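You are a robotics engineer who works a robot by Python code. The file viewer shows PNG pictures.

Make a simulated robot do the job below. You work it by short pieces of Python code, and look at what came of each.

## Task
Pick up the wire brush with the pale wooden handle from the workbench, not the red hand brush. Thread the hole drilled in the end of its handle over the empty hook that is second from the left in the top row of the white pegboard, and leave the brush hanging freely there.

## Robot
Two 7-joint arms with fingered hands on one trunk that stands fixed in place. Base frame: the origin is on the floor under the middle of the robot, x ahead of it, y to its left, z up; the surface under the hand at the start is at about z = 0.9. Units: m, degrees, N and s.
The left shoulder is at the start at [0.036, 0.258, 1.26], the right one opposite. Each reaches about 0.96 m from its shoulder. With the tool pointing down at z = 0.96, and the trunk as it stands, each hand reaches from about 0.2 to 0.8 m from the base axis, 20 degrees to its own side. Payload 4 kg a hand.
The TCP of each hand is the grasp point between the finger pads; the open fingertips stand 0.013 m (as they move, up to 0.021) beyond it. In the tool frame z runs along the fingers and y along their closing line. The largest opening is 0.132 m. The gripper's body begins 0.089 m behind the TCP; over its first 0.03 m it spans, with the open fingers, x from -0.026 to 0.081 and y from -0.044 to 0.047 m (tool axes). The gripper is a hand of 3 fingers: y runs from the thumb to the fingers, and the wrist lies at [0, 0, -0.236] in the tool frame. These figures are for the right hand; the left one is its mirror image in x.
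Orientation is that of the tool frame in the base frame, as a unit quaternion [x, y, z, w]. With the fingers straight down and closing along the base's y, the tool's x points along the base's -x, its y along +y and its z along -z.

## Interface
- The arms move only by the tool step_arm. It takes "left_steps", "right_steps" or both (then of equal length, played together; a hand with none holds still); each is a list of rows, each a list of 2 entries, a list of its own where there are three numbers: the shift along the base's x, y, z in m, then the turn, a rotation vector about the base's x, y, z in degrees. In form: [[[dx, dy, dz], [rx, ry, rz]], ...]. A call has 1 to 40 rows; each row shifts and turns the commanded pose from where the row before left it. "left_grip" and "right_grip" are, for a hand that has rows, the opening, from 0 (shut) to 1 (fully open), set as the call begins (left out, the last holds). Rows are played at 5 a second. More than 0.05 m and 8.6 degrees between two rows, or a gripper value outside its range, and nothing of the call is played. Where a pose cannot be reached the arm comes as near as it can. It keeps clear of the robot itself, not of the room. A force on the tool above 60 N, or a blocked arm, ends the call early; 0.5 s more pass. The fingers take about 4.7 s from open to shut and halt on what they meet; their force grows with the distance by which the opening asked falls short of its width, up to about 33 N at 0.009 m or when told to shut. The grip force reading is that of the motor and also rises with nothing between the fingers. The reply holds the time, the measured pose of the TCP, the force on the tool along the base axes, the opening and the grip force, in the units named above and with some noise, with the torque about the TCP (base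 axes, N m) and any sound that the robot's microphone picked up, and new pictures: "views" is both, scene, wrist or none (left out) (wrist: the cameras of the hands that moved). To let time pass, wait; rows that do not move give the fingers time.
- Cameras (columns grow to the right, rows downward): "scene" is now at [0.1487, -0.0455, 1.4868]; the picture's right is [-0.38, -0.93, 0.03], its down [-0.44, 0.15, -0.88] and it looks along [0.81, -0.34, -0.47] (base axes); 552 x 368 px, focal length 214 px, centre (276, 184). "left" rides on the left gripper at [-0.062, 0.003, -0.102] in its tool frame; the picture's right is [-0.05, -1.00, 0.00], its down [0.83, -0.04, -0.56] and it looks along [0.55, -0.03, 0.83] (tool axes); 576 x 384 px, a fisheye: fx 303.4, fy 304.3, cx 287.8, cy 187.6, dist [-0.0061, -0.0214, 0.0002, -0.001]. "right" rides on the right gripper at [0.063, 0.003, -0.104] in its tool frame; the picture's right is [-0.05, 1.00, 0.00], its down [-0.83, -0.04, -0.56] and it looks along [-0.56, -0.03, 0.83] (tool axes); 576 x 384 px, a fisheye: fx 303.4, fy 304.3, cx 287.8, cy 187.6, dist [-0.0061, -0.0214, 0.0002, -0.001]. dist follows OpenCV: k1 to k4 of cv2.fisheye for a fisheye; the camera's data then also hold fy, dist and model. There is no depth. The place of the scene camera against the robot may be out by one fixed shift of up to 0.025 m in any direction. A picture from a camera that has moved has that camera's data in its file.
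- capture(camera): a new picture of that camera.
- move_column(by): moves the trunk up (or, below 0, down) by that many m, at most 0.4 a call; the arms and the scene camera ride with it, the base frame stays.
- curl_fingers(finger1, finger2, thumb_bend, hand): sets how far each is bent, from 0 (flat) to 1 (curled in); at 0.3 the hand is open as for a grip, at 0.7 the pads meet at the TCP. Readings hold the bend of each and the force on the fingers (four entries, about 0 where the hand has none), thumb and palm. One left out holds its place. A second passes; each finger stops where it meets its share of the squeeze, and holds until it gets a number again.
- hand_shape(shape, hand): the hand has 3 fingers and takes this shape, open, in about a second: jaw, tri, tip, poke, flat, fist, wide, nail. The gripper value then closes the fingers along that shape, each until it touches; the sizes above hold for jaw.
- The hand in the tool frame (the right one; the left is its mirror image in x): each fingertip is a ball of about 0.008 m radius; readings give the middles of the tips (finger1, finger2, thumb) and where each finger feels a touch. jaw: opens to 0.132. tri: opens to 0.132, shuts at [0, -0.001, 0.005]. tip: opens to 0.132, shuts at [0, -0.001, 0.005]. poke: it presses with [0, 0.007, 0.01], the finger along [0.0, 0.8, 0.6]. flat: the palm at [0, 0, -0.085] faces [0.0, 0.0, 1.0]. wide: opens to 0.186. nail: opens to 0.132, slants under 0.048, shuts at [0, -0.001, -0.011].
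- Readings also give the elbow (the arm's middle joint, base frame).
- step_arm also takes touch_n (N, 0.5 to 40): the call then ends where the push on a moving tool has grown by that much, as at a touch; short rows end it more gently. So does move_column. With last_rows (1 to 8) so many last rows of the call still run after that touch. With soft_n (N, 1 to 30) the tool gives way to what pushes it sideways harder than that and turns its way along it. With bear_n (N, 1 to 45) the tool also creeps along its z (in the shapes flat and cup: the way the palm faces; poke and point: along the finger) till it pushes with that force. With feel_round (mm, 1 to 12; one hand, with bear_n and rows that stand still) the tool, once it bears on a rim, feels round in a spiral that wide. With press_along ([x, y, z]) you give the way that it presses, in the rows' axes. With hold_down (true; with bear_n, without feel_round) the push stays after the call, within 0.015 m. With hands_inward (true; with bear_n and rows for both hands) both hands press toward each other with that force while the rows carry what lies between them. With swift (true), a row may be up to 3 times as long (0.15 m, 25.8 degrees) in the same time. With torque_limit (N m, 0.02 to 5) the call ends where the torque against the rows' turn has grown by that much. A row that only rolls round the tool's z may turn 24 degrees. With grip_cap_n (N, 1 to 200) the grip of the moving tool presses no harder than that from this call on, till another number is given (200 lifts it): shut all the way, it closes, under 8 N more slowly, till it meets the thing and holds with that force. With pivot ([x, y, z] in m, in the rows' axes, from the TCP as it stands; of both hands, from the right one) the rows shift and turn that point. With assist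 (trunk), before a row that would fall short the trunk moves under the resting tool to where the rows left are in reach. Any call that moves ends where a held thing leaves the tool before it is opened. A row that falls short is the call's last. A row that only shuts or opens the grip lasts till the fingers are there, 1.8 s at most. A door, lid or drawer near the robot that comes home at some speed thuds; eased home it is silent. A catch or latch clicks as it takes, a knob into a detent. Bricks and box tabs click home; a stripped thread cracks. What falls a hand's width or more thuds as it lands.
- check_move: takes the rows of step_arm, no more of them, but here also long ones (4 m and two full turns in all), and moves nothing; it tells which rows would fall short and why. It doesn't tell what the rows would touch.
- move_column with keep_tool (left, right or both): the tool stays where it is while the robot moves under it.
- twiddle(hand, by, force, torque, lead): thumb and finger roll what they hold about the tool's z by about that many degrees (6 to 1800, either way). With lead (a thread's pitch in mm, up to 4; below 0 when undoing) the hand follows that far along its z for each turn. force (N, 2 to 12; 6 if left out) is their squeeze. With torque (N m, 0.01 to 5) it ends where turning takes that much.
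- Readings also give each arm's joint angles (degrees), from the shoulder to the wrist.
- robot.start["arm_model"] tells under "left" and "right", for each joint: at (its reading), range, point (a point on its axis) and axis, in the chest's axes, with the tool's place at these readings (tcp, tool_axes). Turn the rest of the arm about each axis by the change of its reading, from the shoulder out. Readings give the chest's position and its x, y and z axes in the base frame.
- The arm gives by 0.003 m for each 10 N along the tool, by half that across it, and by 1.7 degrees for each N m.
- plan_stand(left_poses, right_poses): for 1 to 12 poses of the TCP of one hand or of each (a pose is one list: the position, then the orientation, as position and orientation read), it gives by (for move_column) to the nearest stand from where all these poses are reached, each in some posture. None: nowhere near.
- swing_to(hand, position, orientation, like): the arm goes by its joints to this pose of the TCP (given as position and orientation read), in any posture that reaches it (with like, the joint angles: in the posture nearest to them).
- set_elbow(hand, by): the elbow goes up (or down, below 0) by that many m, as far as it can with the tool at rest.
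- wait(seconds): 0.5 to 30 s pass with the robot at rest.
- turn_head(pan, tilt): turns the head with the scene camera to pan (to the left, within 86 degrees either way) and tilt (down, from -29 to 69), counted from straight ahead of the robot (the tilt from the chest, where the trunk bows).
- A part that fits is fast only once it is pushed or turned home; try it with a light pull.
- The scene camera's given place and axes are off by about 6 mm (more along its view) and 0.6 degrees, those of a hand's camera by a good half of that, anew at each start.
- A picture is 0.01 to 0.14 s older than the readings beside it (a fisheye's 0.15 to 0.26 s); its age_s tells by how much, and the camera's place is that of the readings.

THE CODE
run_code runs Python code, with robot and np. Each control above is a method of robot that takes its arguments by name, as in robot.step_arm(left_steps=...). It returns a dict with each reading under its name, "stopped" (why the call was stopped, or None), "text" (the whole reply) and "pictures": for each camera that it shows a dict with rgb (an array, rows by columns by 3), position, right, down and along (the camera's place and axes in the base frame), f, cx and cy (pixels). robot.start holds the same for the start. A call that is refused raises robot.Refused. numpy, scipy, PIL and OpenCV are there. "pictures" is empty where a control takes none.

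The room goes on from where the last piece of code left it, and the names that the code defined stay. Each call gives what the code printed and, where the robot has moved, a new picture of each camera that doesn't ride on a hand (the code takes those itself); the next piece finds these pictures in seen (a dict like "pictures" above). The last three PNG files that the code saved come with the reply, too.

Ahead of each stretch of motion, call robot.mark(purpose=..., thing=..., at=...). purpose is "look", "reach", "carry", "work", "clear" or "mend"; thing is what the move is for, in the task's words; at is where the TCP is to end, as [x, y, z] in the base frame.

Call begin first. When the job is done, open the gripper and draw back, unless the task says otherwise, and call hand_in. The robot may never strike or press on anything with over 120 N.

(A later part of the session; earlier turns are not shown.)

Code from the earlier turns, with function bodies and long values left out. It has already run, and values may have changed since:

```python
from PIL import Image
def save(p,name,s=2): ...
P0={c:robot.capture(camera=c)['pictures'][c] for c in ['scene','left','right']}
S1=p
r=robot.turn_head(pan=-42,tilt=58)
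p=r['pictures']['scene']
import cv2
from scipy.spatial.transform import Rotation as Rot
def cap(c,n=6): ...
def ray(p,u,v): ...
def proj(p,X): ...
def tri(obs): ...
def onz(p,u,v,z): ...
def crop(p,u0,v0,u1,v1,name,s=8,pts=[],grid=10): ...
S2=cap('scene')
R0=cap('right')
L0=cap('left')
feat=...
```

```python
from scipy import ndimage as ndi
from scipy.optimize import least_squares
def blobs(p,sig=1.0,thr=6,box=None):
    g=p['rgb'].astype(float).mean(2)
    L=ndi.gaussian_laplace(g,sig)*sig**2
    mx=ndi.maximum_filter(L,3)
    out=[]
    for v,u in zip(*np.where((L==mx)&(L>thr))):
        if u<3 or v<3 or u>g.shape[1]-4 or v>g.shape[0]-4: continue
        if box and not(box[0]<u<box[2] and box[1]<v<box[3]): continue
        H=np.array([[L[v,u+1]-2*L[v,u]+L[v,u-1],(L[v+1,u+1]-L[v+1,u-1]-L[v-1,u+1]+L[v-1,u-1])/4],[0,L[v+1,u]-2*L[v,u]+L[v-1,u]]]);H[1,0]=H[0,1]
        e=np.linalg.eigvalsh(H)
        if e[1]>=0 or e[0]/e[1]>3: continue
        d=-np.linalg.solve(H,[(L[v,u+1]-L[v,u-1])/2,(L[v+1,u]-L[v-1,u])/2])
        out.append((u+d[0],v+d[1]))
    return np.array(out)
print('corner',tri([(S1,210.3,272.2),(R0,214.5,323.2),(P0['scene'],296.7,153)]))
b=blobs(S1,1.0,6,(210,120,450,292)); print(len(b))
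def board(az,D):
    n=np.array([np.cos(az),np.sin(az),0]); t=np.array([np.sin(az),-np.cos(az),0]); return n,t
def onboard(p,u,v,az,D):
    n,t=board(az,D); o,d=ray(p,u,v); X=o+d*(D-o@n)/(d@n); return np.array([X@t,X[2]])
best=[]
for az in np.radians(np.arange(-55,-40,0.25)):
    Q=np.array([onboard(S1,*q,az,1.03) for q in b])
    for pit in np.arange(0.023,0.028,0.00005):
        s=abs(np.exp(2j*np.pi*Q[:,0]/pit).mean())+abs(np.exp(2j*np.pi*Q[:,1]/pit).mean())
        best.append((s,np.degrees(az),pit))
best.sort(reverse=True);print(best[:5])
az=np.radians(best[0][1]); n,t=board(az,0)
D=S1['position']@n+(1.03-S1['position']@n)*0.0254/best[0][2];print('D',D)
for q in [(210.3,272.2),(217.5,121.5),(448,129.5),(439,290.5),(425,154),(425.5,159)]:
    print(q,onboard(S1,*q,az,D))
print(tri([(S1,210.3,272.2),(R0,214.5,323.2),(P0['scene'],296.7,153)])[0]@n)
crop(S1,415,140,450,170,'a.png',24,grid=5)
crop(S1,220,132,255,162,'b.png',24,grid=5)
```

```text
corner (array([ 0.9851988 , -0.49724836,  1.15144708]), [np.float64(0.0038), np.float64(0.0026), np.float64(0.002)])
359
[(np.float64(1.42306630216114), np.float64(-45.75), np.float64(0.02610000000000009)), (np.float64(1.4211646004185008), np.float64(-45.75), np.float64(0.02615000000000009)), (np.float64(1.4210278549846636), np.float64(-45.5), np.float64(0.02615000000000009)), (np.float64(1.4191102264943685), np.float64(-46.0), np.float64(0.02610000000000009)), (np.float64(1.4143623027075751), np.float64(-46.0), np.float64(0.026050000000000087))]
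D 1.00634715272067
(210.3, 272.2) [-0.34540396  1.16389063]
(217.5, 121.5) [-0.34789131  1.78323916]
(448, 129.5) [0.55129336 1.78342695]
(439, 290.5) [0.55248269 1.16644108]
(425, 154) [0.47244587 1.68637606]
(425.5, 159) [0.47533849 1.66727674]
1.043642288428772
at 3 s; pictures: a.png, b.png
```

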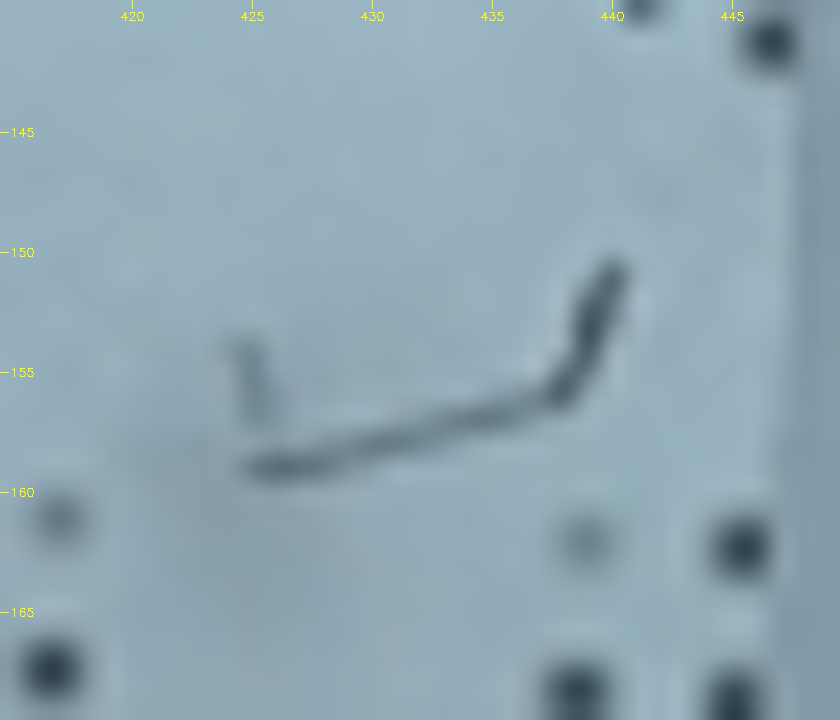

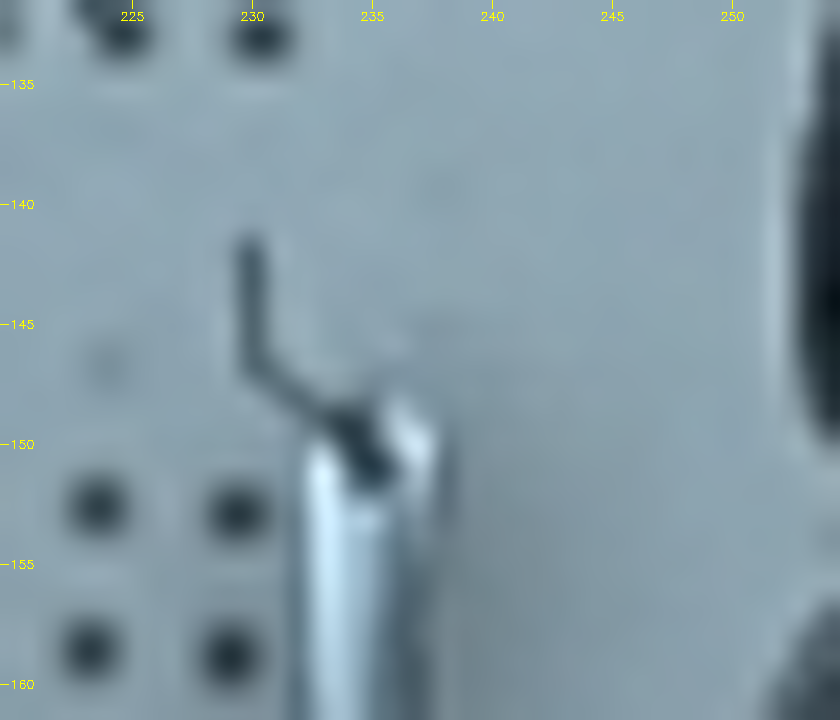

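```python
def ont(p,u,v,tt):
    o,d=ray(p,u,v); X=o+d*(tt-o@t)/(d@t); return np.array([D-X@n,X[2]]).round(4)
for q in [(424.6,153.5),(425.3,159),(437.9,156),(440.1,150.5)]: print(q,ont(S1,*q,0.4705))
print(onboard(S1,236.5,152,az,D))
for q in [(236.5,152),(230,146.8),(229.9,141.4)]: print(q,ont(S1,*q,-0.2625))
AM=robot.start['arm_model']['right']
q0=np.array(AM['at']); rng=np.array(AM['range']); PT=np.array(AM['point']); AX=np.array(AM['axis']); AX/=np.linalg.norm(AX,axis=1)[:,None]
Rc=np.array(robot.start['chest axes']).T; pc0=np.array(robot.start['chest position'])
def fk(q,dz=0):
    R=np.eye(3); T=np.zeros(3); pts=[]
    for i in range(7):
        pts.append(R@PT[i]+T)
        Ri=Rot.from_rotvec(AX[i]*np.radians(q[i]-q0[i])).as_matrix()
        T=T+R@(PT[i]-Ri@PT[i]); R=R@Ri
    p=R@np.array(AM['tcp'])+T; Rt=R@np.array(AM['tool_axes']).T
    o=pc0+[0,0,dz]
    return Rc@p+o,Rc@Rt,np.array([Rc@x+o for x in pts])
p,R,pts=fk(q0);print(p,R.round(3),pts.round(3))
def ik(p,R,qs,dz=0,w=0.0003):
    def f(q):
        a,b,_=fk(q,dz)
        return np.r_[(a-p)*10,Rot.from_matrix(b@R.T).as_rotvec()*2,w*np.radians(q-qs)*30]
    s=least_squares(f,np.clip(qs,rng[:,0]+1,rng[:,1]-1),bounds=(rng[:,0],rng[:,1]))
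    e=f(s.x); return s.x,np.linalg.norm(e[:3])/10,np.degrees(np.linalg.norm(e[3:6])/2)
for e in [2,10,20,30,45]:
    q=q0.copy();q[3]=e;pts=fk(q)[2];print(e,np.linalg.norm(pts[5]-pts[1]))
```

```text
(424.6, 153.5) [6.0000e-04 1.6881e+00]
(425.3, 159) [0.0069 1.6663]
(437.9, 156) [0.0764 1.6688]
(440.1, 150.5) [0.0859 1.6865]
[-0.26239125  1.66198759]
(236.5, 152) [-4.000e-04  1.662e+00]
(230, 146.8) [0.0946 1.6669]
(229.9, 141.4) [0.0994 1.6856]
[ 0.31614836 -0.2589      1.48450348] [[-1.    -0.     0.001]
 [-0.     1.     0.   ]
 [-0.001  0.    -1.   ]] [[ 0.036 -0.185  1.261]
 [ 0.036 -0.259  1.261]
 [ 0.025 -0.315  1.345]
 [ 0.028 -0.434  1.553]
 [ 0.125 -0.409  1.624]
 [ 0.316 -0.259  1.721]
 [ 0.316 -0.259  1.666]]
2 0.7153684641407013
10 0.715142859680161
20 0.7100042586769775
30 0.6995088788872128
45 0.6739127077138763
at 3 s; pictures: none, as the robot has not moved
```

```python
Z=np.array([0,0,1.])
def toolR(u,a,al):
    al=np.radians(al); x=np.cos(al)*u-np.sin(al)*a; z=np.sin(al)*u+np.cos(al)*a
    return np.array([x,np.cross(z,x),z]).T
def pose(r): return np.array(r['right_position']),Rot.from_quat(r['right_orientation']).as_matrix()
def rows_from(poses):
    return [[(b[0]-a[0]).tolist(),np.degrees(Rot.from_matrix(b[1]@a[1].T).as_rotvec()).tolist()] for a,b in zip(poses[:-1],poses[1:])]
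def ease(N,k=0.25):
    x=(np.arange(N)+0.5)/N; v=np.minimum(1,np.minimum(x,1-x)/k+0.1); return np.r_[0,np.cumsum(v)/v.sum()]
def line(A,B,N):
    rv=Rot.from_matrix(B[1]@A[1].T).as_rotvec()
    return [(A[0]+(B[0]-A[0])*s,Rot.from_rotvec(rv*s).as_matrix()@A[1]) for s in ease(N)]
def brief(r):
    print('stopped',r['stopped'],{k:r[k] for k in r if k.startswith('right_') or k in('clock','chest position') or 'sound' in k or 'mean' in k})
H=np.array([0.285,-0.303,0.908]); u=np.array([-0.416,-0.909,0]);u/=np.linalg.norm(u)
AL=18;LG=0.048
Rg=toolR(u,-Z,AL); G=H-LG*u
cur=robot.capture(camera='right'); print(cur.keys())
A=(np.array([0.3193,-0.2583,1.4833]),Rot.from_quat([0,1,0,-0.001]).as_matrix())
pre=(G+[0,0,0.14],Rg)
ps=line(A,pre,14)+line(pre,(G,Rg),6)[1:]
print(robot.check_move(right_steps=rows_from(ps))['text'])
q=q0.copy()
for P in ps:
    q,e1,e2=ik(*P,q); print(q.round(0),round(e1,4),round(e2,1),fk(q)[2][3].round(2))
def ua(phi):
    f=np.radians(phi); return np.sin(f)*n+np.cos(f)*Z, np.cos(f)*n-np.sin(f)*Z
tip=n*(D-0.088)+t*(-0.08)+Z*1.686
poses=[]
for phi,h in [(65,tip+0.03*Z),(60,tip),(30,tip+0.01*n-0.018*Z),(0,tip+0.04*n-0.02*Z)]:
    uu,aa=ua(phi); R=toolR(uu,aa,AL); p=h-LG*uu
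    poses.append(list(p)+list(Rot.from_matrix(R).as_quat()))
    q,e1,e2=ik(p,R,q,0.17); print(phi,q.round(0),round(e1,4),round(e2,1),fk(q,0.17)[2][3].round(2))
print(robot.plan_stand(right_poses=poses)['text'])
```

```text
dict_keys(['stopped', 'text', 'taken', 'pictures'])
every row is in reach
right fingertips at the last pose, as now bent (base frame): [[0.23, -0.24, 0.907], [0.24, -0.219, 0.9], [0.371, -0.291, 0.904]]
[ 11. 147.  27.  88. -28. 112. 113.] 0.0 0.0 [ 0.03 -0.43  1.55]
[ 11. 146.  27.  90. -28. 111. 112.] 0.0 0.0 [ 0.03 -0.44  1.55]
[ 11. 144.  27.  93. -30. 110. 110.] 0.0 0.0 [ 0.03 -0.45  1.55]
[ 11. 142.  27.  99. -31. 107. 108.] 0.0 0.0 [ 0.03 -0.46  1.54]
[ 10. 139.  27. 104. -34. 104. 105.] 0.0 0.0 [ 0.04 -0.47  1.53]
[  8. 137.  27. 110. -37. 101. 102.] 0.0 0.0 [ 0.05 -0.48  1.52]
[  6. 135.  26. 114. -40.  98.  98.] 0.0 0.0 [ 0.06 -0.49  1.51]
[  3. 134.  26. 119. -43.  95.  95.] 0.0 0.0 [ 0.07 -0.49  1.51]
[ -0. 134.  25. 122. -46.  91.  92.] 0.0 0.0 [ 0.08 -0.5   1.5 ]
[ -4. 134.  25. 125. -50.  87.  89.] 0.0 0.0 [ 0.1 -0.5  1.5]
[ -9. 135.  25. 128. -54.  83.  86.] 0.0 0.0 [ 0.12 -0.49  1.5 ]
[-14. 136.  24. 130. -58.  79.  84.] 0.0 0.0 [ 0.14 -0.48  1.49]
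[-19. 138.  24. 130. -61.  75.  82.] 0.0 0.0 [ 0.17 -0.48  1.49]
[-22. 140.  25. 131. -64.  72.  81.] 0.0 0.0 [ 0.18 -0.47  1.49]
[-24. 140.  25. 131. -65.  71.  81.] 0.0 0.0 [ 0.19 -0.46  1.48]
[-26. 141.  24. 131. -66.  70.  82.] 0.0 0.0 [ 0.2  -0.46  1.48]
[-30. 143.  24. 130. -69.  66.  84.] 0.0 0.0 [ 0.22 -0.45  1.47]
[-35. 145.  23. 129. -72.  62.  87.] 0.0 0.0 [ 0.24 -0.44  1.46]
[-40. 147.  23. 128. -75.  59.  89.] 0.0 0.0 [ 0.26 -0.43  1.45]
[-46. 147.  24. 126. -79.  58.  92.] 0.0 0.0 [ 0.28 -0.43  1.43]
[-48. 147.  25. 125. -81.  58.  94.] 0.0 0.0 [ 0.29 -0.43  1.42]
65 [ -46.  147.  107.   24. -135.   96.  -68.] 0.0019 0.6 [ 0.26 -0.42  1.63]
60 [ -52.  137.  105.   44. -133.   96.  -59.] 0.0 0.0 [ 0.25 -0.47  1.59]
30 [ -60.  119.  100.   79. -150.   78.  -39.] 0.0 0.0 [ 0.21 -0.54  1.52]
0 [ -29.  138.   24.   78. -164.   60.   21.] 0.0 0.0 [ 0.2  -0.48  1.63]
by: None
at 3 s; pictures: scene
```

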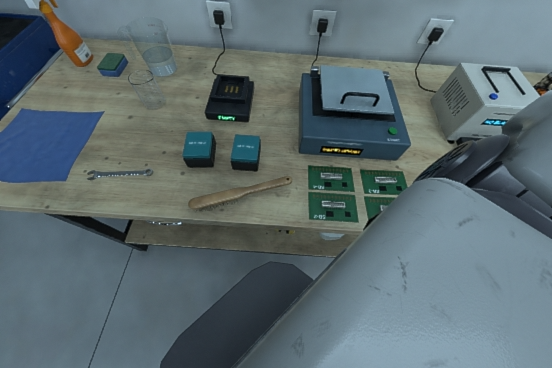

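```python
def hp(phi,h,al,L):
    uu,aa=ua(phi); R=toolR(uu,aa,al); return h-L*uu,R
def pl(P): return [float(x) for x in list(P[0])+list(Rot.from_matrix(P[1]).as_quat())]
for al in [15,22,30,38]:
    out=[]
    for phi,h in [(65,tip+0.03*Z),(60,tip+0.02*Z-0.01*n),(50,tip+0.02*Z-0.01*n),(60,tip),(45,tip),(30,tip+0.01*n-0.018*Z),(0,tip+0.04*n-0.02*Z)]:
        out.append(robot.plan_stand(right_poses=[pl(hp(phi,h,al,0.05))])['text'])
    print(al,out)
rs=np.random.RandomState(0)
for phi,h in [(60,tip+0.02*Z-0.01*n),(0,tip+0.04*n-0.02*Z)]:
    P=hp(phi,h,25,0.05)
    for i in range(14):
        q,e1,e2=ik(*P,rs.uniform(rng[:,0],rng[:,1]),0.17,w=0.00003)
        if e1<0.001 and e2<0.5: print(phi,q.round(0),fk(q,0.17)[2][3].round(2))
```

```text
15 ['by: None', 'by: None', 'by: None', 'by: None', 'by: 0.1', 'by: 0.1', 'by: 0.1']
22 ['by: None', 'by: None', 'by: 0.1', 'by: None', 'by: 0.1', 'by: 0.1', 'by: 0.1']
30 ['by: None', 'by: 0.1', 'by: 0.1', 'by: 0.1', 'by: 0.1', 'by: 0.1', 'by: 0.1']
38 ['by: 0.1', 'by: 0.1', 'by: 0.1', 'by: 0.1', 'by: 0.1', 'by: 0.1', 'by: 0.1']
60 [-18. 147.  25.  51. -77.  70. -49.] [ 0.17 -0.43  1.69]
60 [121.  47. -76.  71.  45. -99. 141.] [ 0.26 -0.49  1.55]
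60 [  99.   20.  -14.   60.  -12. -104.  112.] [ 0.35 -0.37  1.48]
60 [-18. 147.  25.  51. -77.  70. -49.] [ 0.17 -0.43  1.69]
60 [  99.   21.  -15.   60.  -12. -104.  112.] [ 0.35 -0.37  1.48]
60 [115. -12.  55.  51. -84. -78.  92.] [ 0.35 -0.21  1.56]
60 [107.  -4.  32.  52. -62. -88.  95.] [ 0.36 -0.25  1.53]
60 [-22. 142.  40.  51. -91.  75. -48.] [ 0.18 -0.45  1.67]
60 [156.  -9. 125.  68.  27.  46. -88.] [ 0.21 -0.23  1.72]
60 [ 104.   -5.   40.   73.  115.   89. -105.] [ 0.37 -0.25  1.51]
0 [106. -21.  85.  86.  31. -25. -35.] [ 0.36 -0.17  1.5 ]
0 [ 72.  58. -36.  85. 154.  54. -23.] [ 0.23 -0.54  1.38]
0 [ 59.  42. -20.  72. -51. -43. 165.] [ 0.27 -0.48  1.3 ]
0 [ -54.  119.   49.   77.  -16.  -63. -155.] [ 0.2  -0.54  1.51]
0 [ 57.  38.  -0.  87. 146.  41. -47.] [ 0.27 -0.47  1.29]
0 [ 59.  13.  27.  86. 150.  23. -84.] [ 0.32 -0.35  1.26]
0 [ -30.  143.   -2.   81.    6.  -65. -127.] [ 0.22 -0.46  1.64]
0 [ 60.  15.  13.  70. -71. -24. 145.] [ 0.32 -0.35  1.27]
0 [  69.   -4.   48.   77. -164.    8. -155.] [ 0.35 -0.26  1.3 ]
0 [ 83. -15.  52.  76. -22.  -7.  46.] [ 0.37 -0.19  1.38]
0 [ 76.  60. -43.  85. 155.  56. -20.] [ 0.22 -0.54  1.39]
at 3 s; pictures: scene
```

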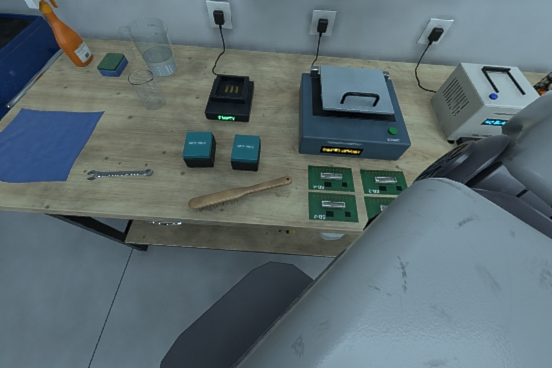

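```python
def swivel(q,dz):
    pts=fk(q,dz)[2]; s,e,w=pts[1],pts[3],pts[5]; a=(w-s)/np.linalg.norm(w-s)
    up=Z-a*(Z@a); up/=np.linalg.norm(up); rt=np.cross(a,up)
    return np.degrees(np.arctan2((e-s)@rt,(e-s)@up))
def iks(P,qs,dz,sw):
    def f(q):
        a,b,_=fk(q,dz)
        return np.r_[(a-P[0])*10,Rot.from_matrix(b@P[1].T).as_rotvec()*2,np.radians(swivel(q,dz)-sw)]
    s=least_squares(f,qs,method='lm'); return s.x,np.linalg.norm(f(s.x))
print('start swivel',swivel(q0,0))
for al,dz in [(28,0.1),(28,0.165),(20,0.165)]:
    print('al',al,'dz',dz)
    for sw in [40,60,80,100]:
        q=np.array([-22,142,40,51,-91,75,-48.]); s=''
        for phi,h in [(60,tip+0.02*Z-0.01*n),(30,tip+0.01*n-0.018*Z),(15,tip+0.02*n-0.02*Z),(0,tip+0.04*n-0.02*Z)]:
            q,e=iks(hp(phi,h,al,0.046),q,dz,sw); ok=np.all((q>rng[:,0])&(q<rng[:,1])) and e<1e-3
            s+=f" {q.round(0).astype(int).tolist()}{'' if ok else 'X'}"
        print(sw,s)
```

```text
start swivel 47.73268787196107
al 28 dz 0.1
40  [-20, 157, 11, 37, -58, 68, -60]X [-13, 147, 17, 72, -117, 50, -11] [-18, 144, 19, 77, -146, 54, 10] [-28, 141, 23, 73, -171, 60, 25]X
60  [-25, 150, 39, 35, -85, 75, -58]X [-19, 134, 38, 73, -131, 60, -19] [-24, 131, 39, 79, -156, 60, -3] [-36, 129, 44, 75, -181, 61, 12]X
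80  [-33, 144, 70, 36, -111, 83, -58] [-34, 124, 66, 75, -144, 68, -29] [-41, 121, 68, 80, -166, 63, -16]X [-52, 121, 73, 77, -190, 59, -2]X
100  [-43, 142, 100, 38, -135, 90, -62] [-59, 121, 103, 77, -157, 74, -40] [-69, 118, 107, 82, -176, 65, -30]X [-78, 119, 110, 79, -199, 56, -15]X
al 28 dz 0.165
40  [-15, 153, 12, 54, -67, 62, -49]X [-14, 144, 16, 80, -127, 53, -1] [-21, 141, 19, 84, -153, 59, 18] [-33, 139, 23, 78, -176, 67, 30]X
60  [-21, 142, 36, 53, -90, 72, -47] [-21, 130, 36, 81, -138, 62, -11] [-28, 127, 38, 85, -162, 64, 4] [-40, 126, 44, 80, -186, 66, 17]X
80  [-32, 135, 65, 53, -112, 82, -48] [-38, 119, 65, 83, -149, 69, -22] [-47, 117, 68, 87, -172, 66, -10]X [-59, 118, 75, 82, -196, 63, 3]X
100  [-47, 132, 97, 55, -133, 91, -53] [-69, 116, 107, 85, -161, 74, -35]X [-80, 114, 113, 89, -181, 66, -25]X [-89, 117, 115, 83, -205, 58, -10]X
al 20 dz 0.165
40  [-20, 155, 10, 42, -55, 69, -58]X [-14, 146, 15, 74, -111, 50, -13] [-18, 142, 18, 80, -140, 54, 9] [-28, 140, 22, 78, -165, 61, 24]X
60  [-25, 146, 36, 41, -80, 78, -55] [-20, 132, 36, 76, -125, 61, -20] [-25, 129, 38, 82, -150, 61, -4] [-36, 127, 42, 80, -175, 62, 10]X
80  [-34, 140, 66, 41, -105, 86, -56] [-36, 122, 65, 77, -139, 70, -29] [-43, 118, 67, 84, -160, 66, -17] [-54, 118, 73, 82, -184, 62, -4]X
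100  [-46, 138, 97, 43, -129, 94, -59] [-63, 119, 104, 80, -153, 78, -39] [-75, 116, 110, 85, -170, 69, -30]X [-84, 116, 114, 83, -192, 59, -18]X
at 3 s; pictures: none, as the robot has not moved
```

```python
AL=25;LG=0.046
Rg=toolR(u,-Z,AL); G=H-LG*u; pre=(G+[0,0,0.14],Rg)
dzv=np.array([0,0,0.165])
ps=[A,pre,(G,Rg),pre]
for phi,h in [(55,tip-0.15*n),(58,tip+0.02*Z-0.01*n),(58,tip),(45,tip-0.01*Z),(30,tip+0.01*n-0.018*Z),(15,tip+0.02*n-0.02*Z),(8,tip+0.03*n-0.02*Z),(0,tip+0.04*n-0.02*Z)]:
    P=hp(phi,h,AL,LG); ps.append((P[0]-dzv,P[1]))
print(robot.check_move(right_steps=rows_from(ps))['text'])
for sw in [120,140,160,180]:
    q=np.array([99,20,-14,60,-12,-104,112.]); s=''
    for phi,h in [(60,tip+0.02*Z-0.01*n),(30,tip+0.01*n-0.018*Z),(15,tip+0.02*n-0.02*Z),(0,tip+0.04*n-0.02*Z)]:
        q,e=iks(hp(phi,h,AL,0.046),q,0.165,sw-0.5); ok=np.all((q>rng[:,0])&(q<rng[:,1])) and e<1e-3
        s+=f" {q.round(0).astype(int).tolist()}{'' if ok else 'X'}"
    print(sw,s)
q=np.array([-48,147,25,125,-81,58,94.])
for sw in [30,45,60,75,90,105]:
    q,e=iks((G,Rg),q,0,sw);print(sw,q.round(0),fk(q)[2][3].round(2))
```

```text
every row is in reach
right fingertips at the last pose, as now bent (base frame): [[0.671, -0.682, 1.469], [0.678, -0.689, 1.447], [0.78, -0.581, 1.457]]
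120  [120, 46, -75, 68, 44, -99, 140] [90, 58, -59, 89, 8, -79, 151] [79, 59, -54, 86, -12, -66, 161] [74, 57, -52, 73, -37, -53, 179]X
140  [109, 40, -52, 65, 27, -104, 131] [76, 47, -34, 87, -4, -80, 138] [66, 47, -29, 84, -22, -63, 147] [62, 46, -27, 72, -47, -46, 168]
160  [103, 31, -33, 61, 8, -105, 122] [71, 33, -17, 84, -17, -77, 125] [62, 33, -12, 83, -31, -58, 134] [59, 32, -9, 71, -57, -37, 157]
180  [100, 20, -15, 57, -12, -103, 112] [71, 18, -2, 82, -30, -72, 113] [63, 18, 2, 81, -40, -51, 121] [60, 19, 8, 70, -67, -27, 147]
30 [-45. 164.  18. 122. -68.  51.  90.] [ 0.31 -0.34  1.45]
45 [-52. 151.  28. 122. -79.  64.  95.] [ 0.3  -0.41  1.41]
60 [-62. 139.  40. 122. -88.  77.  97.] [ 0.29 -0.46  1.35]
75 [-77. 130.  58. 122. -97.  90.  96.] [ 0.27 -0.5   1.28]
90 [ -99.  124.   82.  122. -105.  103.   93.] [ 0.25 -0.52  1.2 ]
105 [-125.  125.  110.  123. -116.  116.   88.] [ 0.21 -0.52  1.13]
at 3 s; pictures: scene
```

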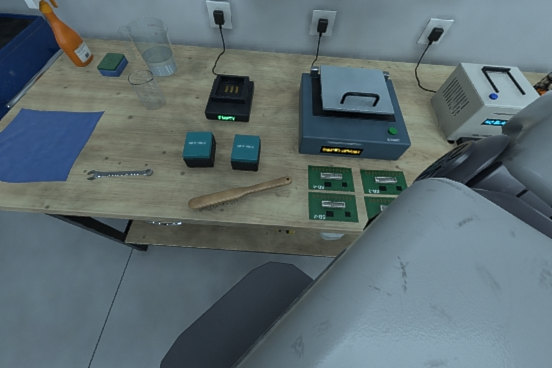

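```python
robot.mark(purpose="reach",thing="wire brush with the pale wooden handle",at=G.round(4).tolist())
pre=(G+[0,0,0.13],Rg)
r=robot.step_arm(right_steps=rows_from(line(A,pre,15)),right_grip=0.44)
brief(r); CMD=pre
robot_pose=pose(r)
R1=cap('right'); R1['pose']=pose(r)
save(R1,'right.png',2)
```

```text
stopped None {'clock': 7.2, 'right_position': [0.3039, -0.2612, 1.036], 'right_orientation': [-0.528, 0.821, -0.117, -0.182], 'right_wrist_force': [-0.1, 0.3, -0.7], 'right_wrist_torque': [0.0, 0.02, -0.02], 'right_grip_width': 0.058, 'right_grasp_force': 0.1, 'right_shape': 'jaw', 'right_bend': [0.53, 0.53, 0.52], 'right_finger forces': [0.1, 0.1, 0.0, 0.0, 0.1, 0.0], 'right_fingertips': [[0.0124, 0.0371, 0.0048], [-0.0116, 0.0372, 0.005], [0.0, -0.0386, 0.0039]], 'right_joint angles': [-39.0, 135.9, 38.4, 128.1, -72.4, 85.0, 88.9], 'right_elbow': [0.2335, -0.4792, 1.4278], 'chest position': [-0.0012, -0.0005, 1.2635]}
at 7 s; pictures: scene, right.png
```

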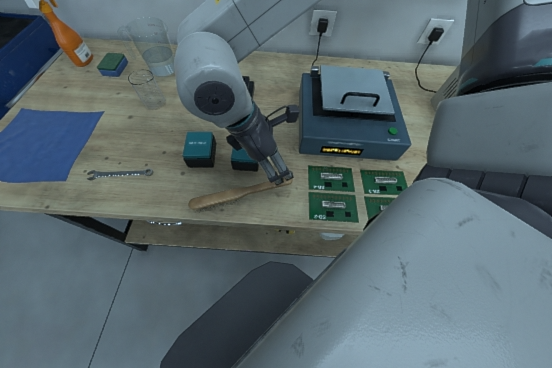

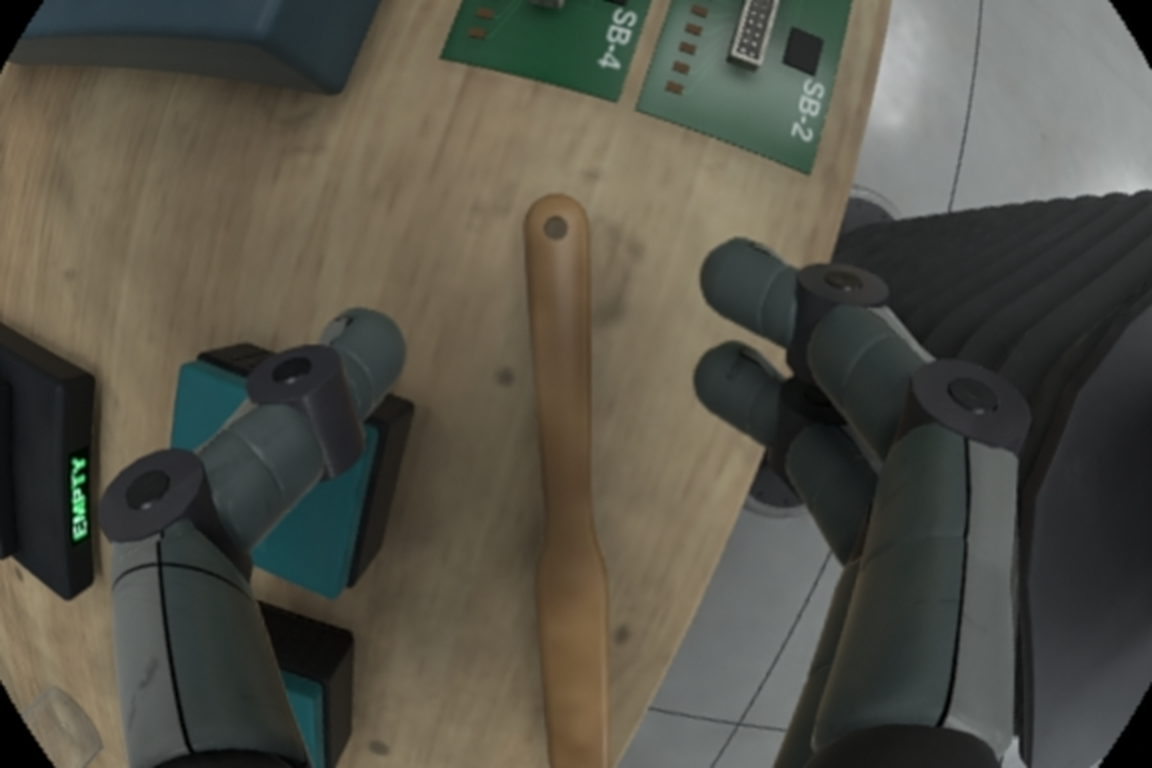

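```python
S3=cap('scene'); L1=cap('left')
crop(R1,240,80,320,150,'a.png',12)
crop(L1,400,0,576,180,'b.png',6)
crop(S3,170,100,370,230,'c.png',7)
```

```text
at 7 s; pictures: a.png, b.png, c.png
```

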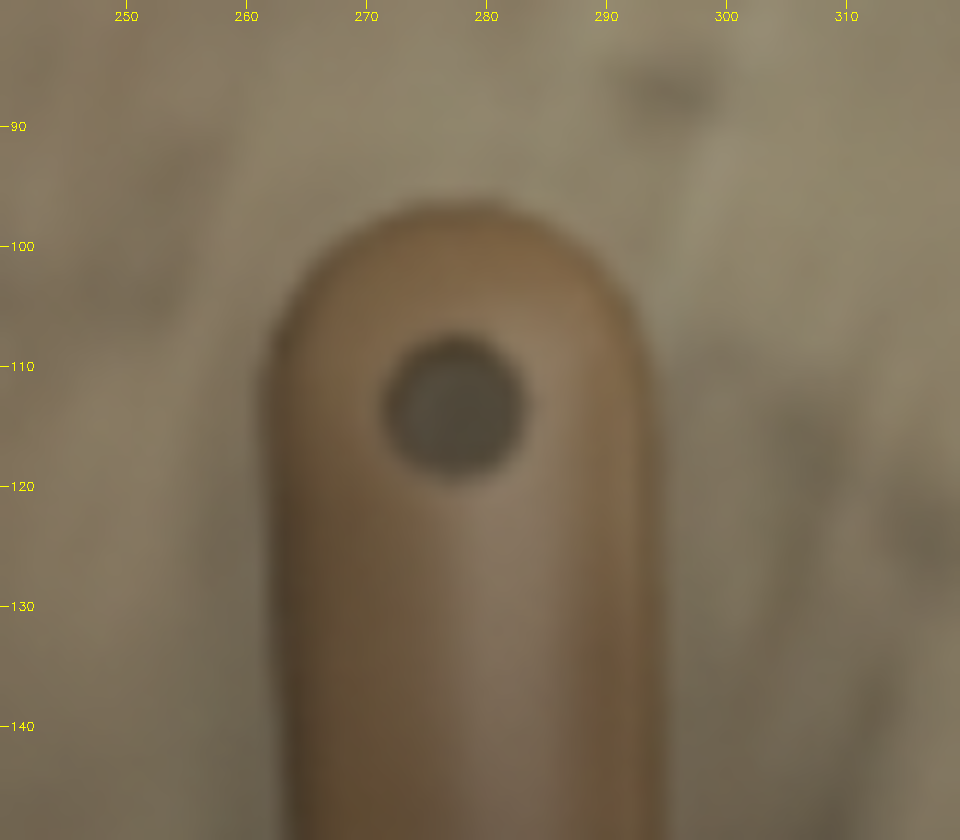

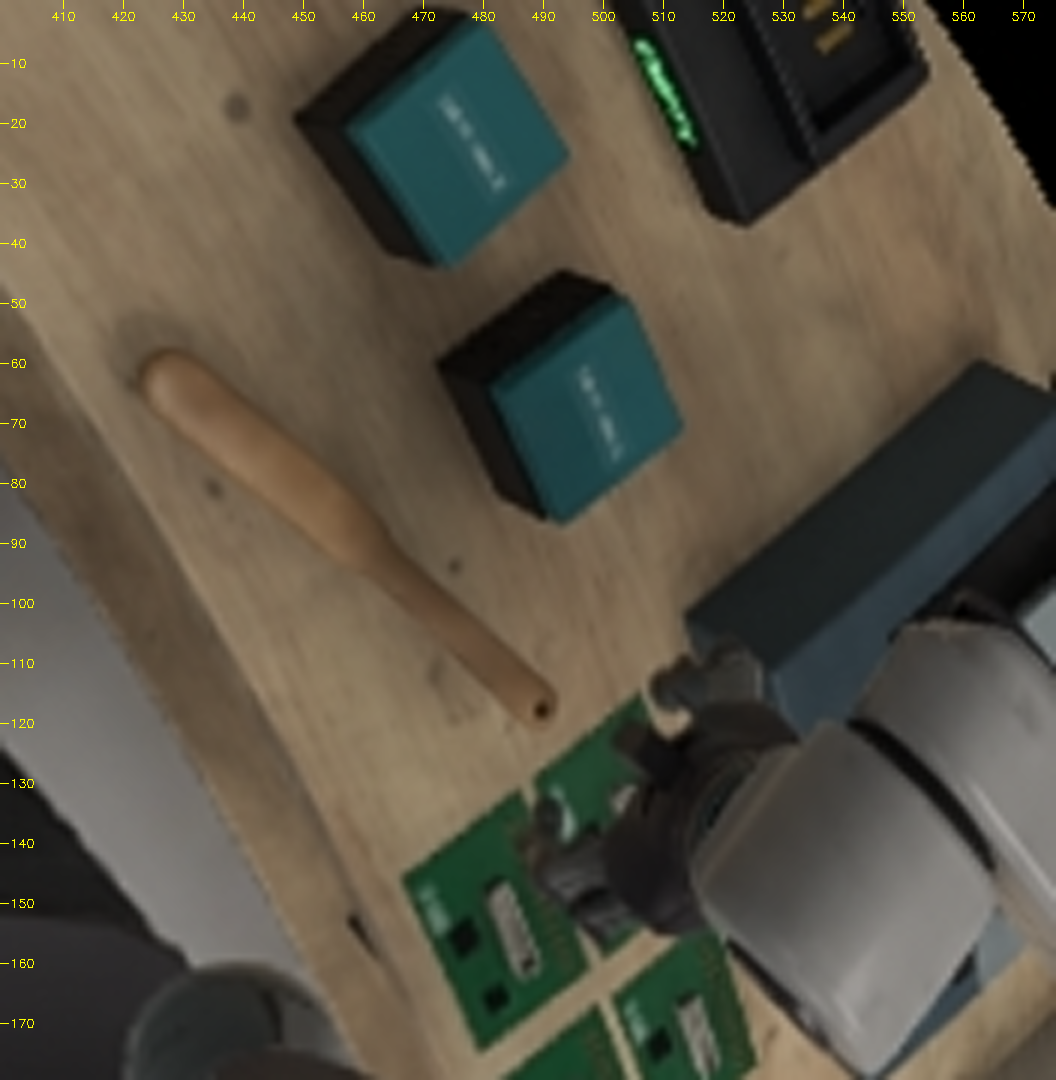

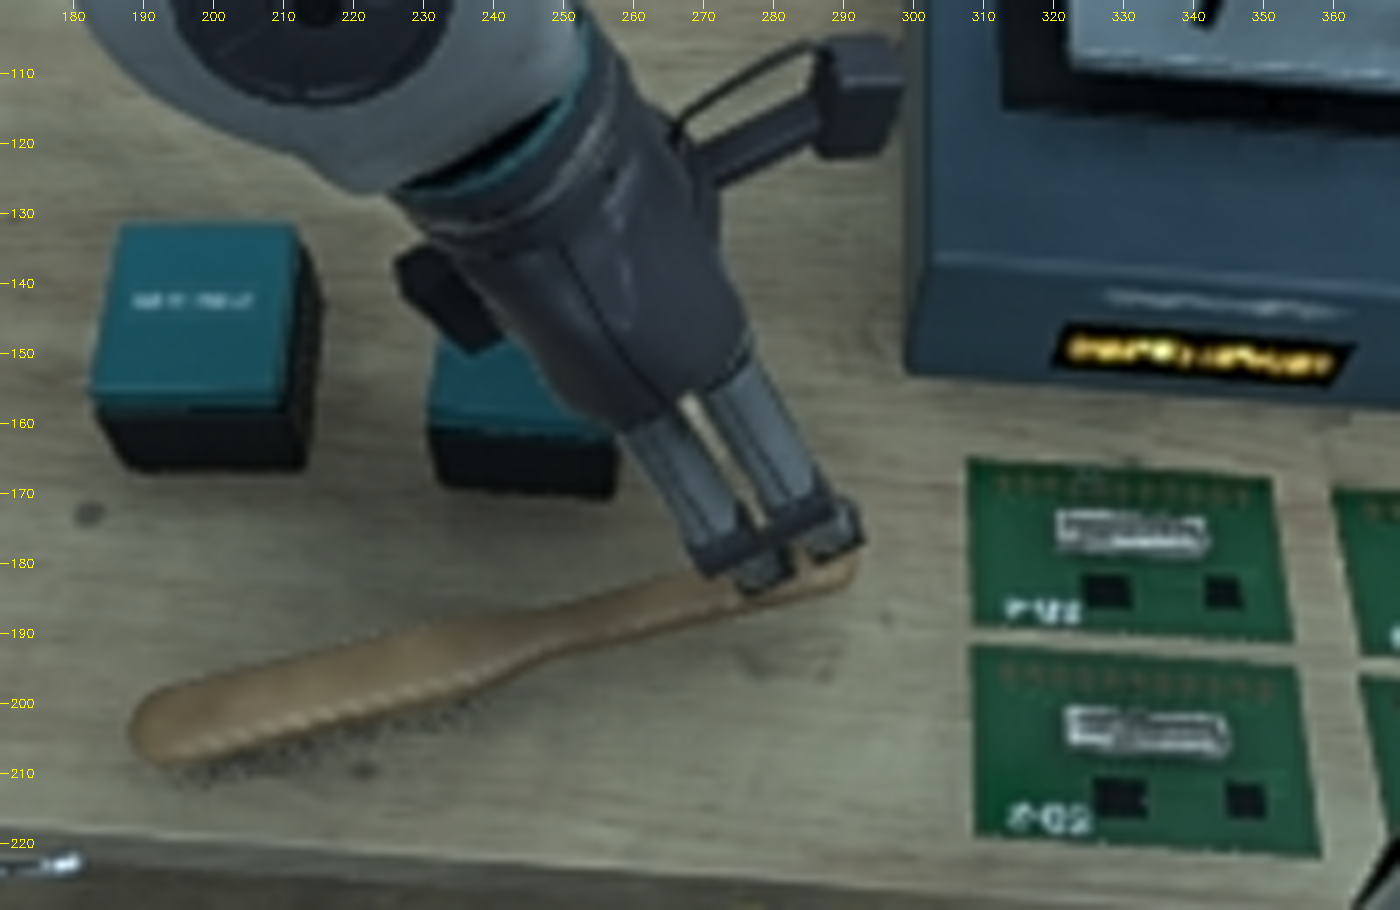

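```python
def projN(p,X):
    d=X-p['position']; x,y,z=d@p['right'],d@p['down'],d@p['along']
    if p.get('model')=='fisheye':
        r=np.hypot(x,y)+1e-12; th=np.arctan2(r,z); k=p['dist']
        td=th*(1+k[0]*th**2+k[1]*th**4+k[2]*th**6+k[3]*th**8)
        return np.stack([p['cx']+p['f']*td*x/r,p['cy']+p['fy']*td*y/r],-1)
    return np.stack([p['cx']+p['f']*x/z,p['cy']+p['f']*y/z],-1)
def ortho(p,z,x0=0.15,x1=0.6,y0=-0.5,y1=0.0,res=0.001):
    xs=np.arange(x1,x0,-res); ys=np.arange(y1,y0,-res)
    X=np.stack(np.broadcast_arrays(xs[:,None],ys[None,:],z),-1)
    uv=projN(p,X).astype(np.float32)
    return cv2.remap(p['rgb'],uv[...,0],uv[...,1],cv2.INTER_CUBIC),X
ims=[ortho(p,0.878)[0] for p in [R0,R1,L0,S2]]
Image.fromarray(np.vstack([np.hstack(ims[:2]),np.hstack(ims[2:])])).resize((1400,1260)).save('a.png')
tips=np.array(r['right_fingertips'])
pp,RR=R1['pose']
pts=[proj(R1,pp+RR@x) for x in tips];print(pts)
crop(R1,140,100,420,240,'b.png',5,pts,20)
```

```text
[array([379.31216928, 140.27712533]), array([374.05556504, 189.14548082]), array([199.77957416, 175.99945394])]
at 7 s; pictures: a.png, b.png
```

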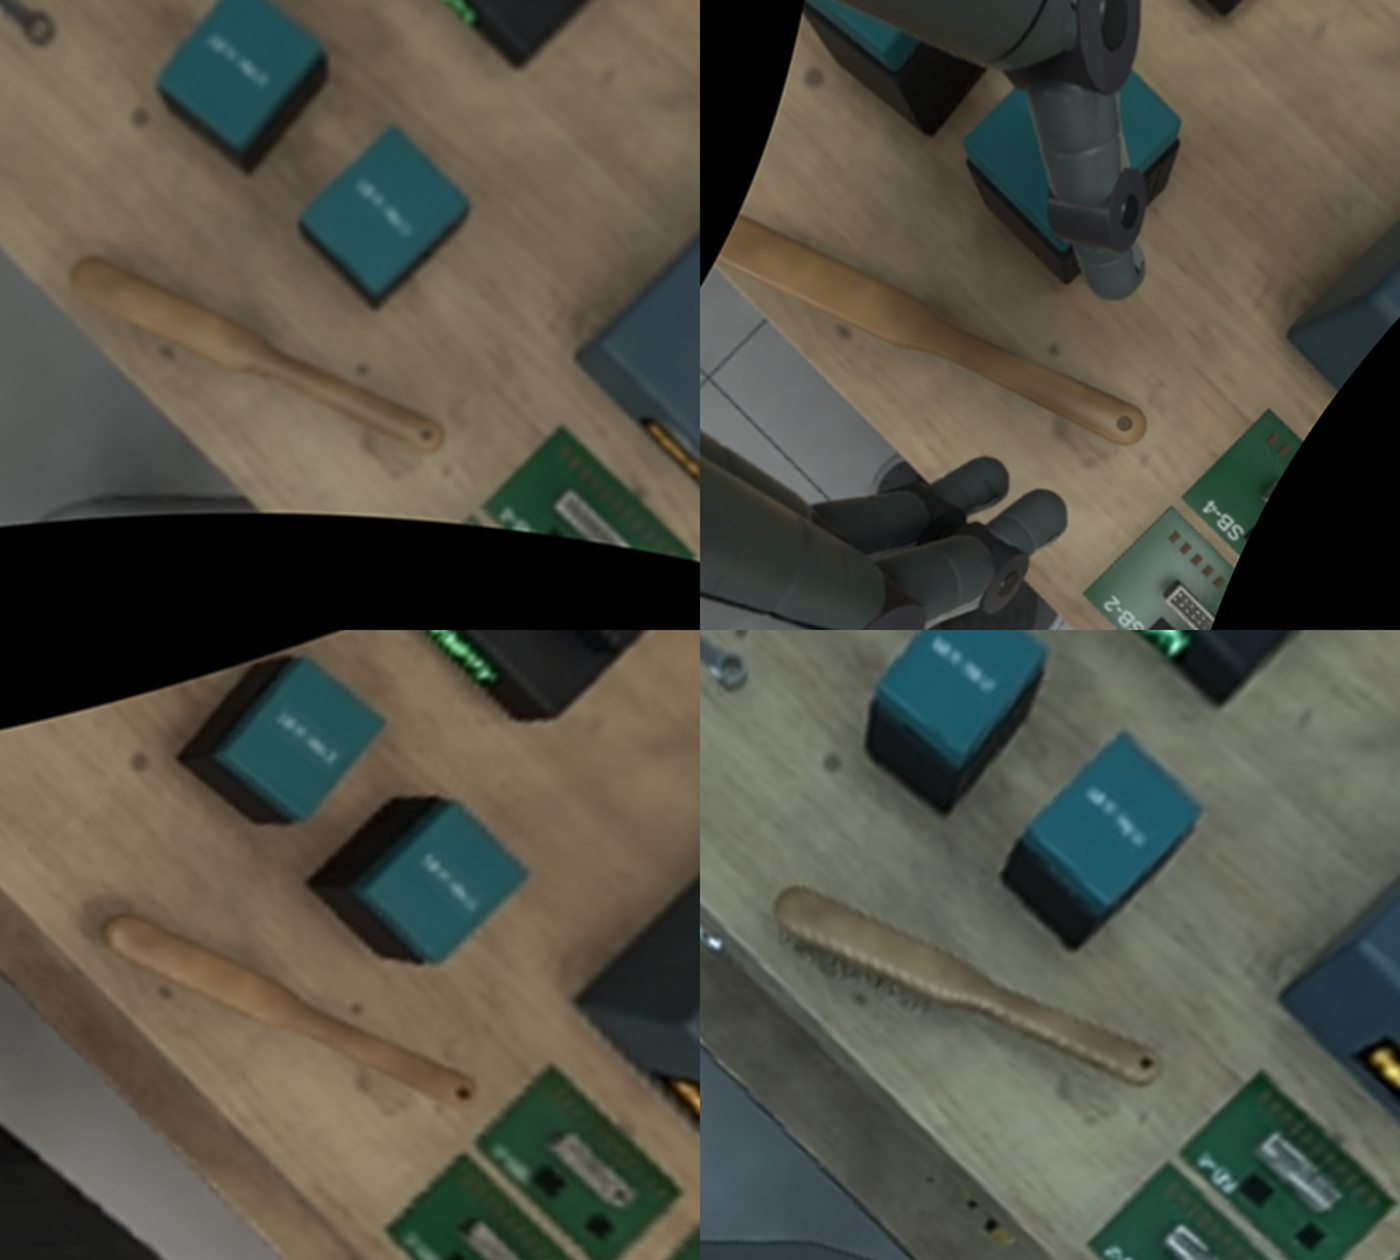

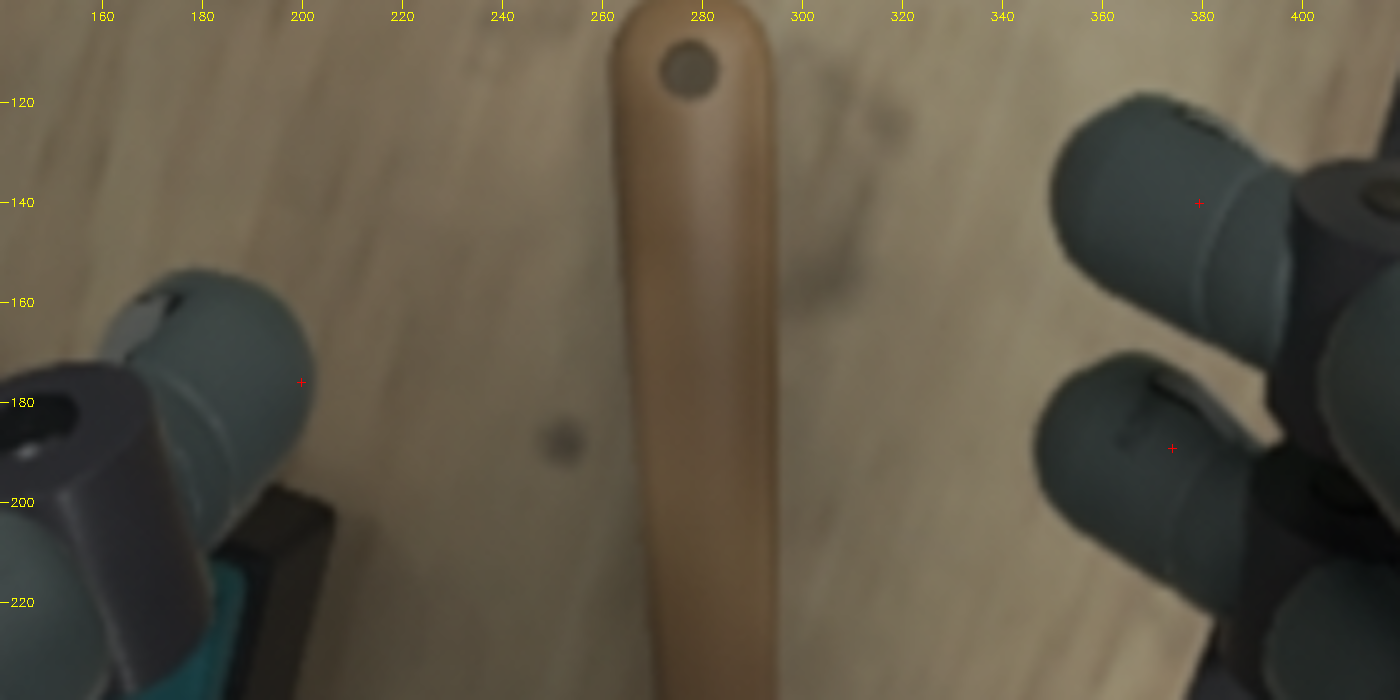

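```python
R0['pose']=A
t0=np.array(robot.start['right_fingertips'])
pts=[proj(R0,A[0]+A[1]@x) for x in t0];print(pts)
crop(R0,410,110,500,210,'a.png',8,pts,10)
crop(R0,70,150,150,220,'b.png',8,pts,10)
Lp=np.array([0.4072,0.2579,1.4804]);LR=Rot.from_quat([0,1,0,0]).as_matrix()
pts=[proj(L0,Lp+LR@x) for x in np.array(robot.start['left_fingertips'])];print(pts,L0['position'],L1['position'])
crop(L0,90,110,490,220,'c.png',4,pts,20)
```

```text
[array([453.35094001, 140.28703134]), array([443.2986336 , 187.69129058]), array([123.29225646, 181.78163206])]
[array([118.41143157, 137.62185722]), array([130.49237348, 186.27606815]), array([449.94418567, 181.37644204])] [0.4707 0.2613 1.5829] [0.469  0.2615 1.5828]
at 7 s; pictures: a.png, b.png, c.png
```

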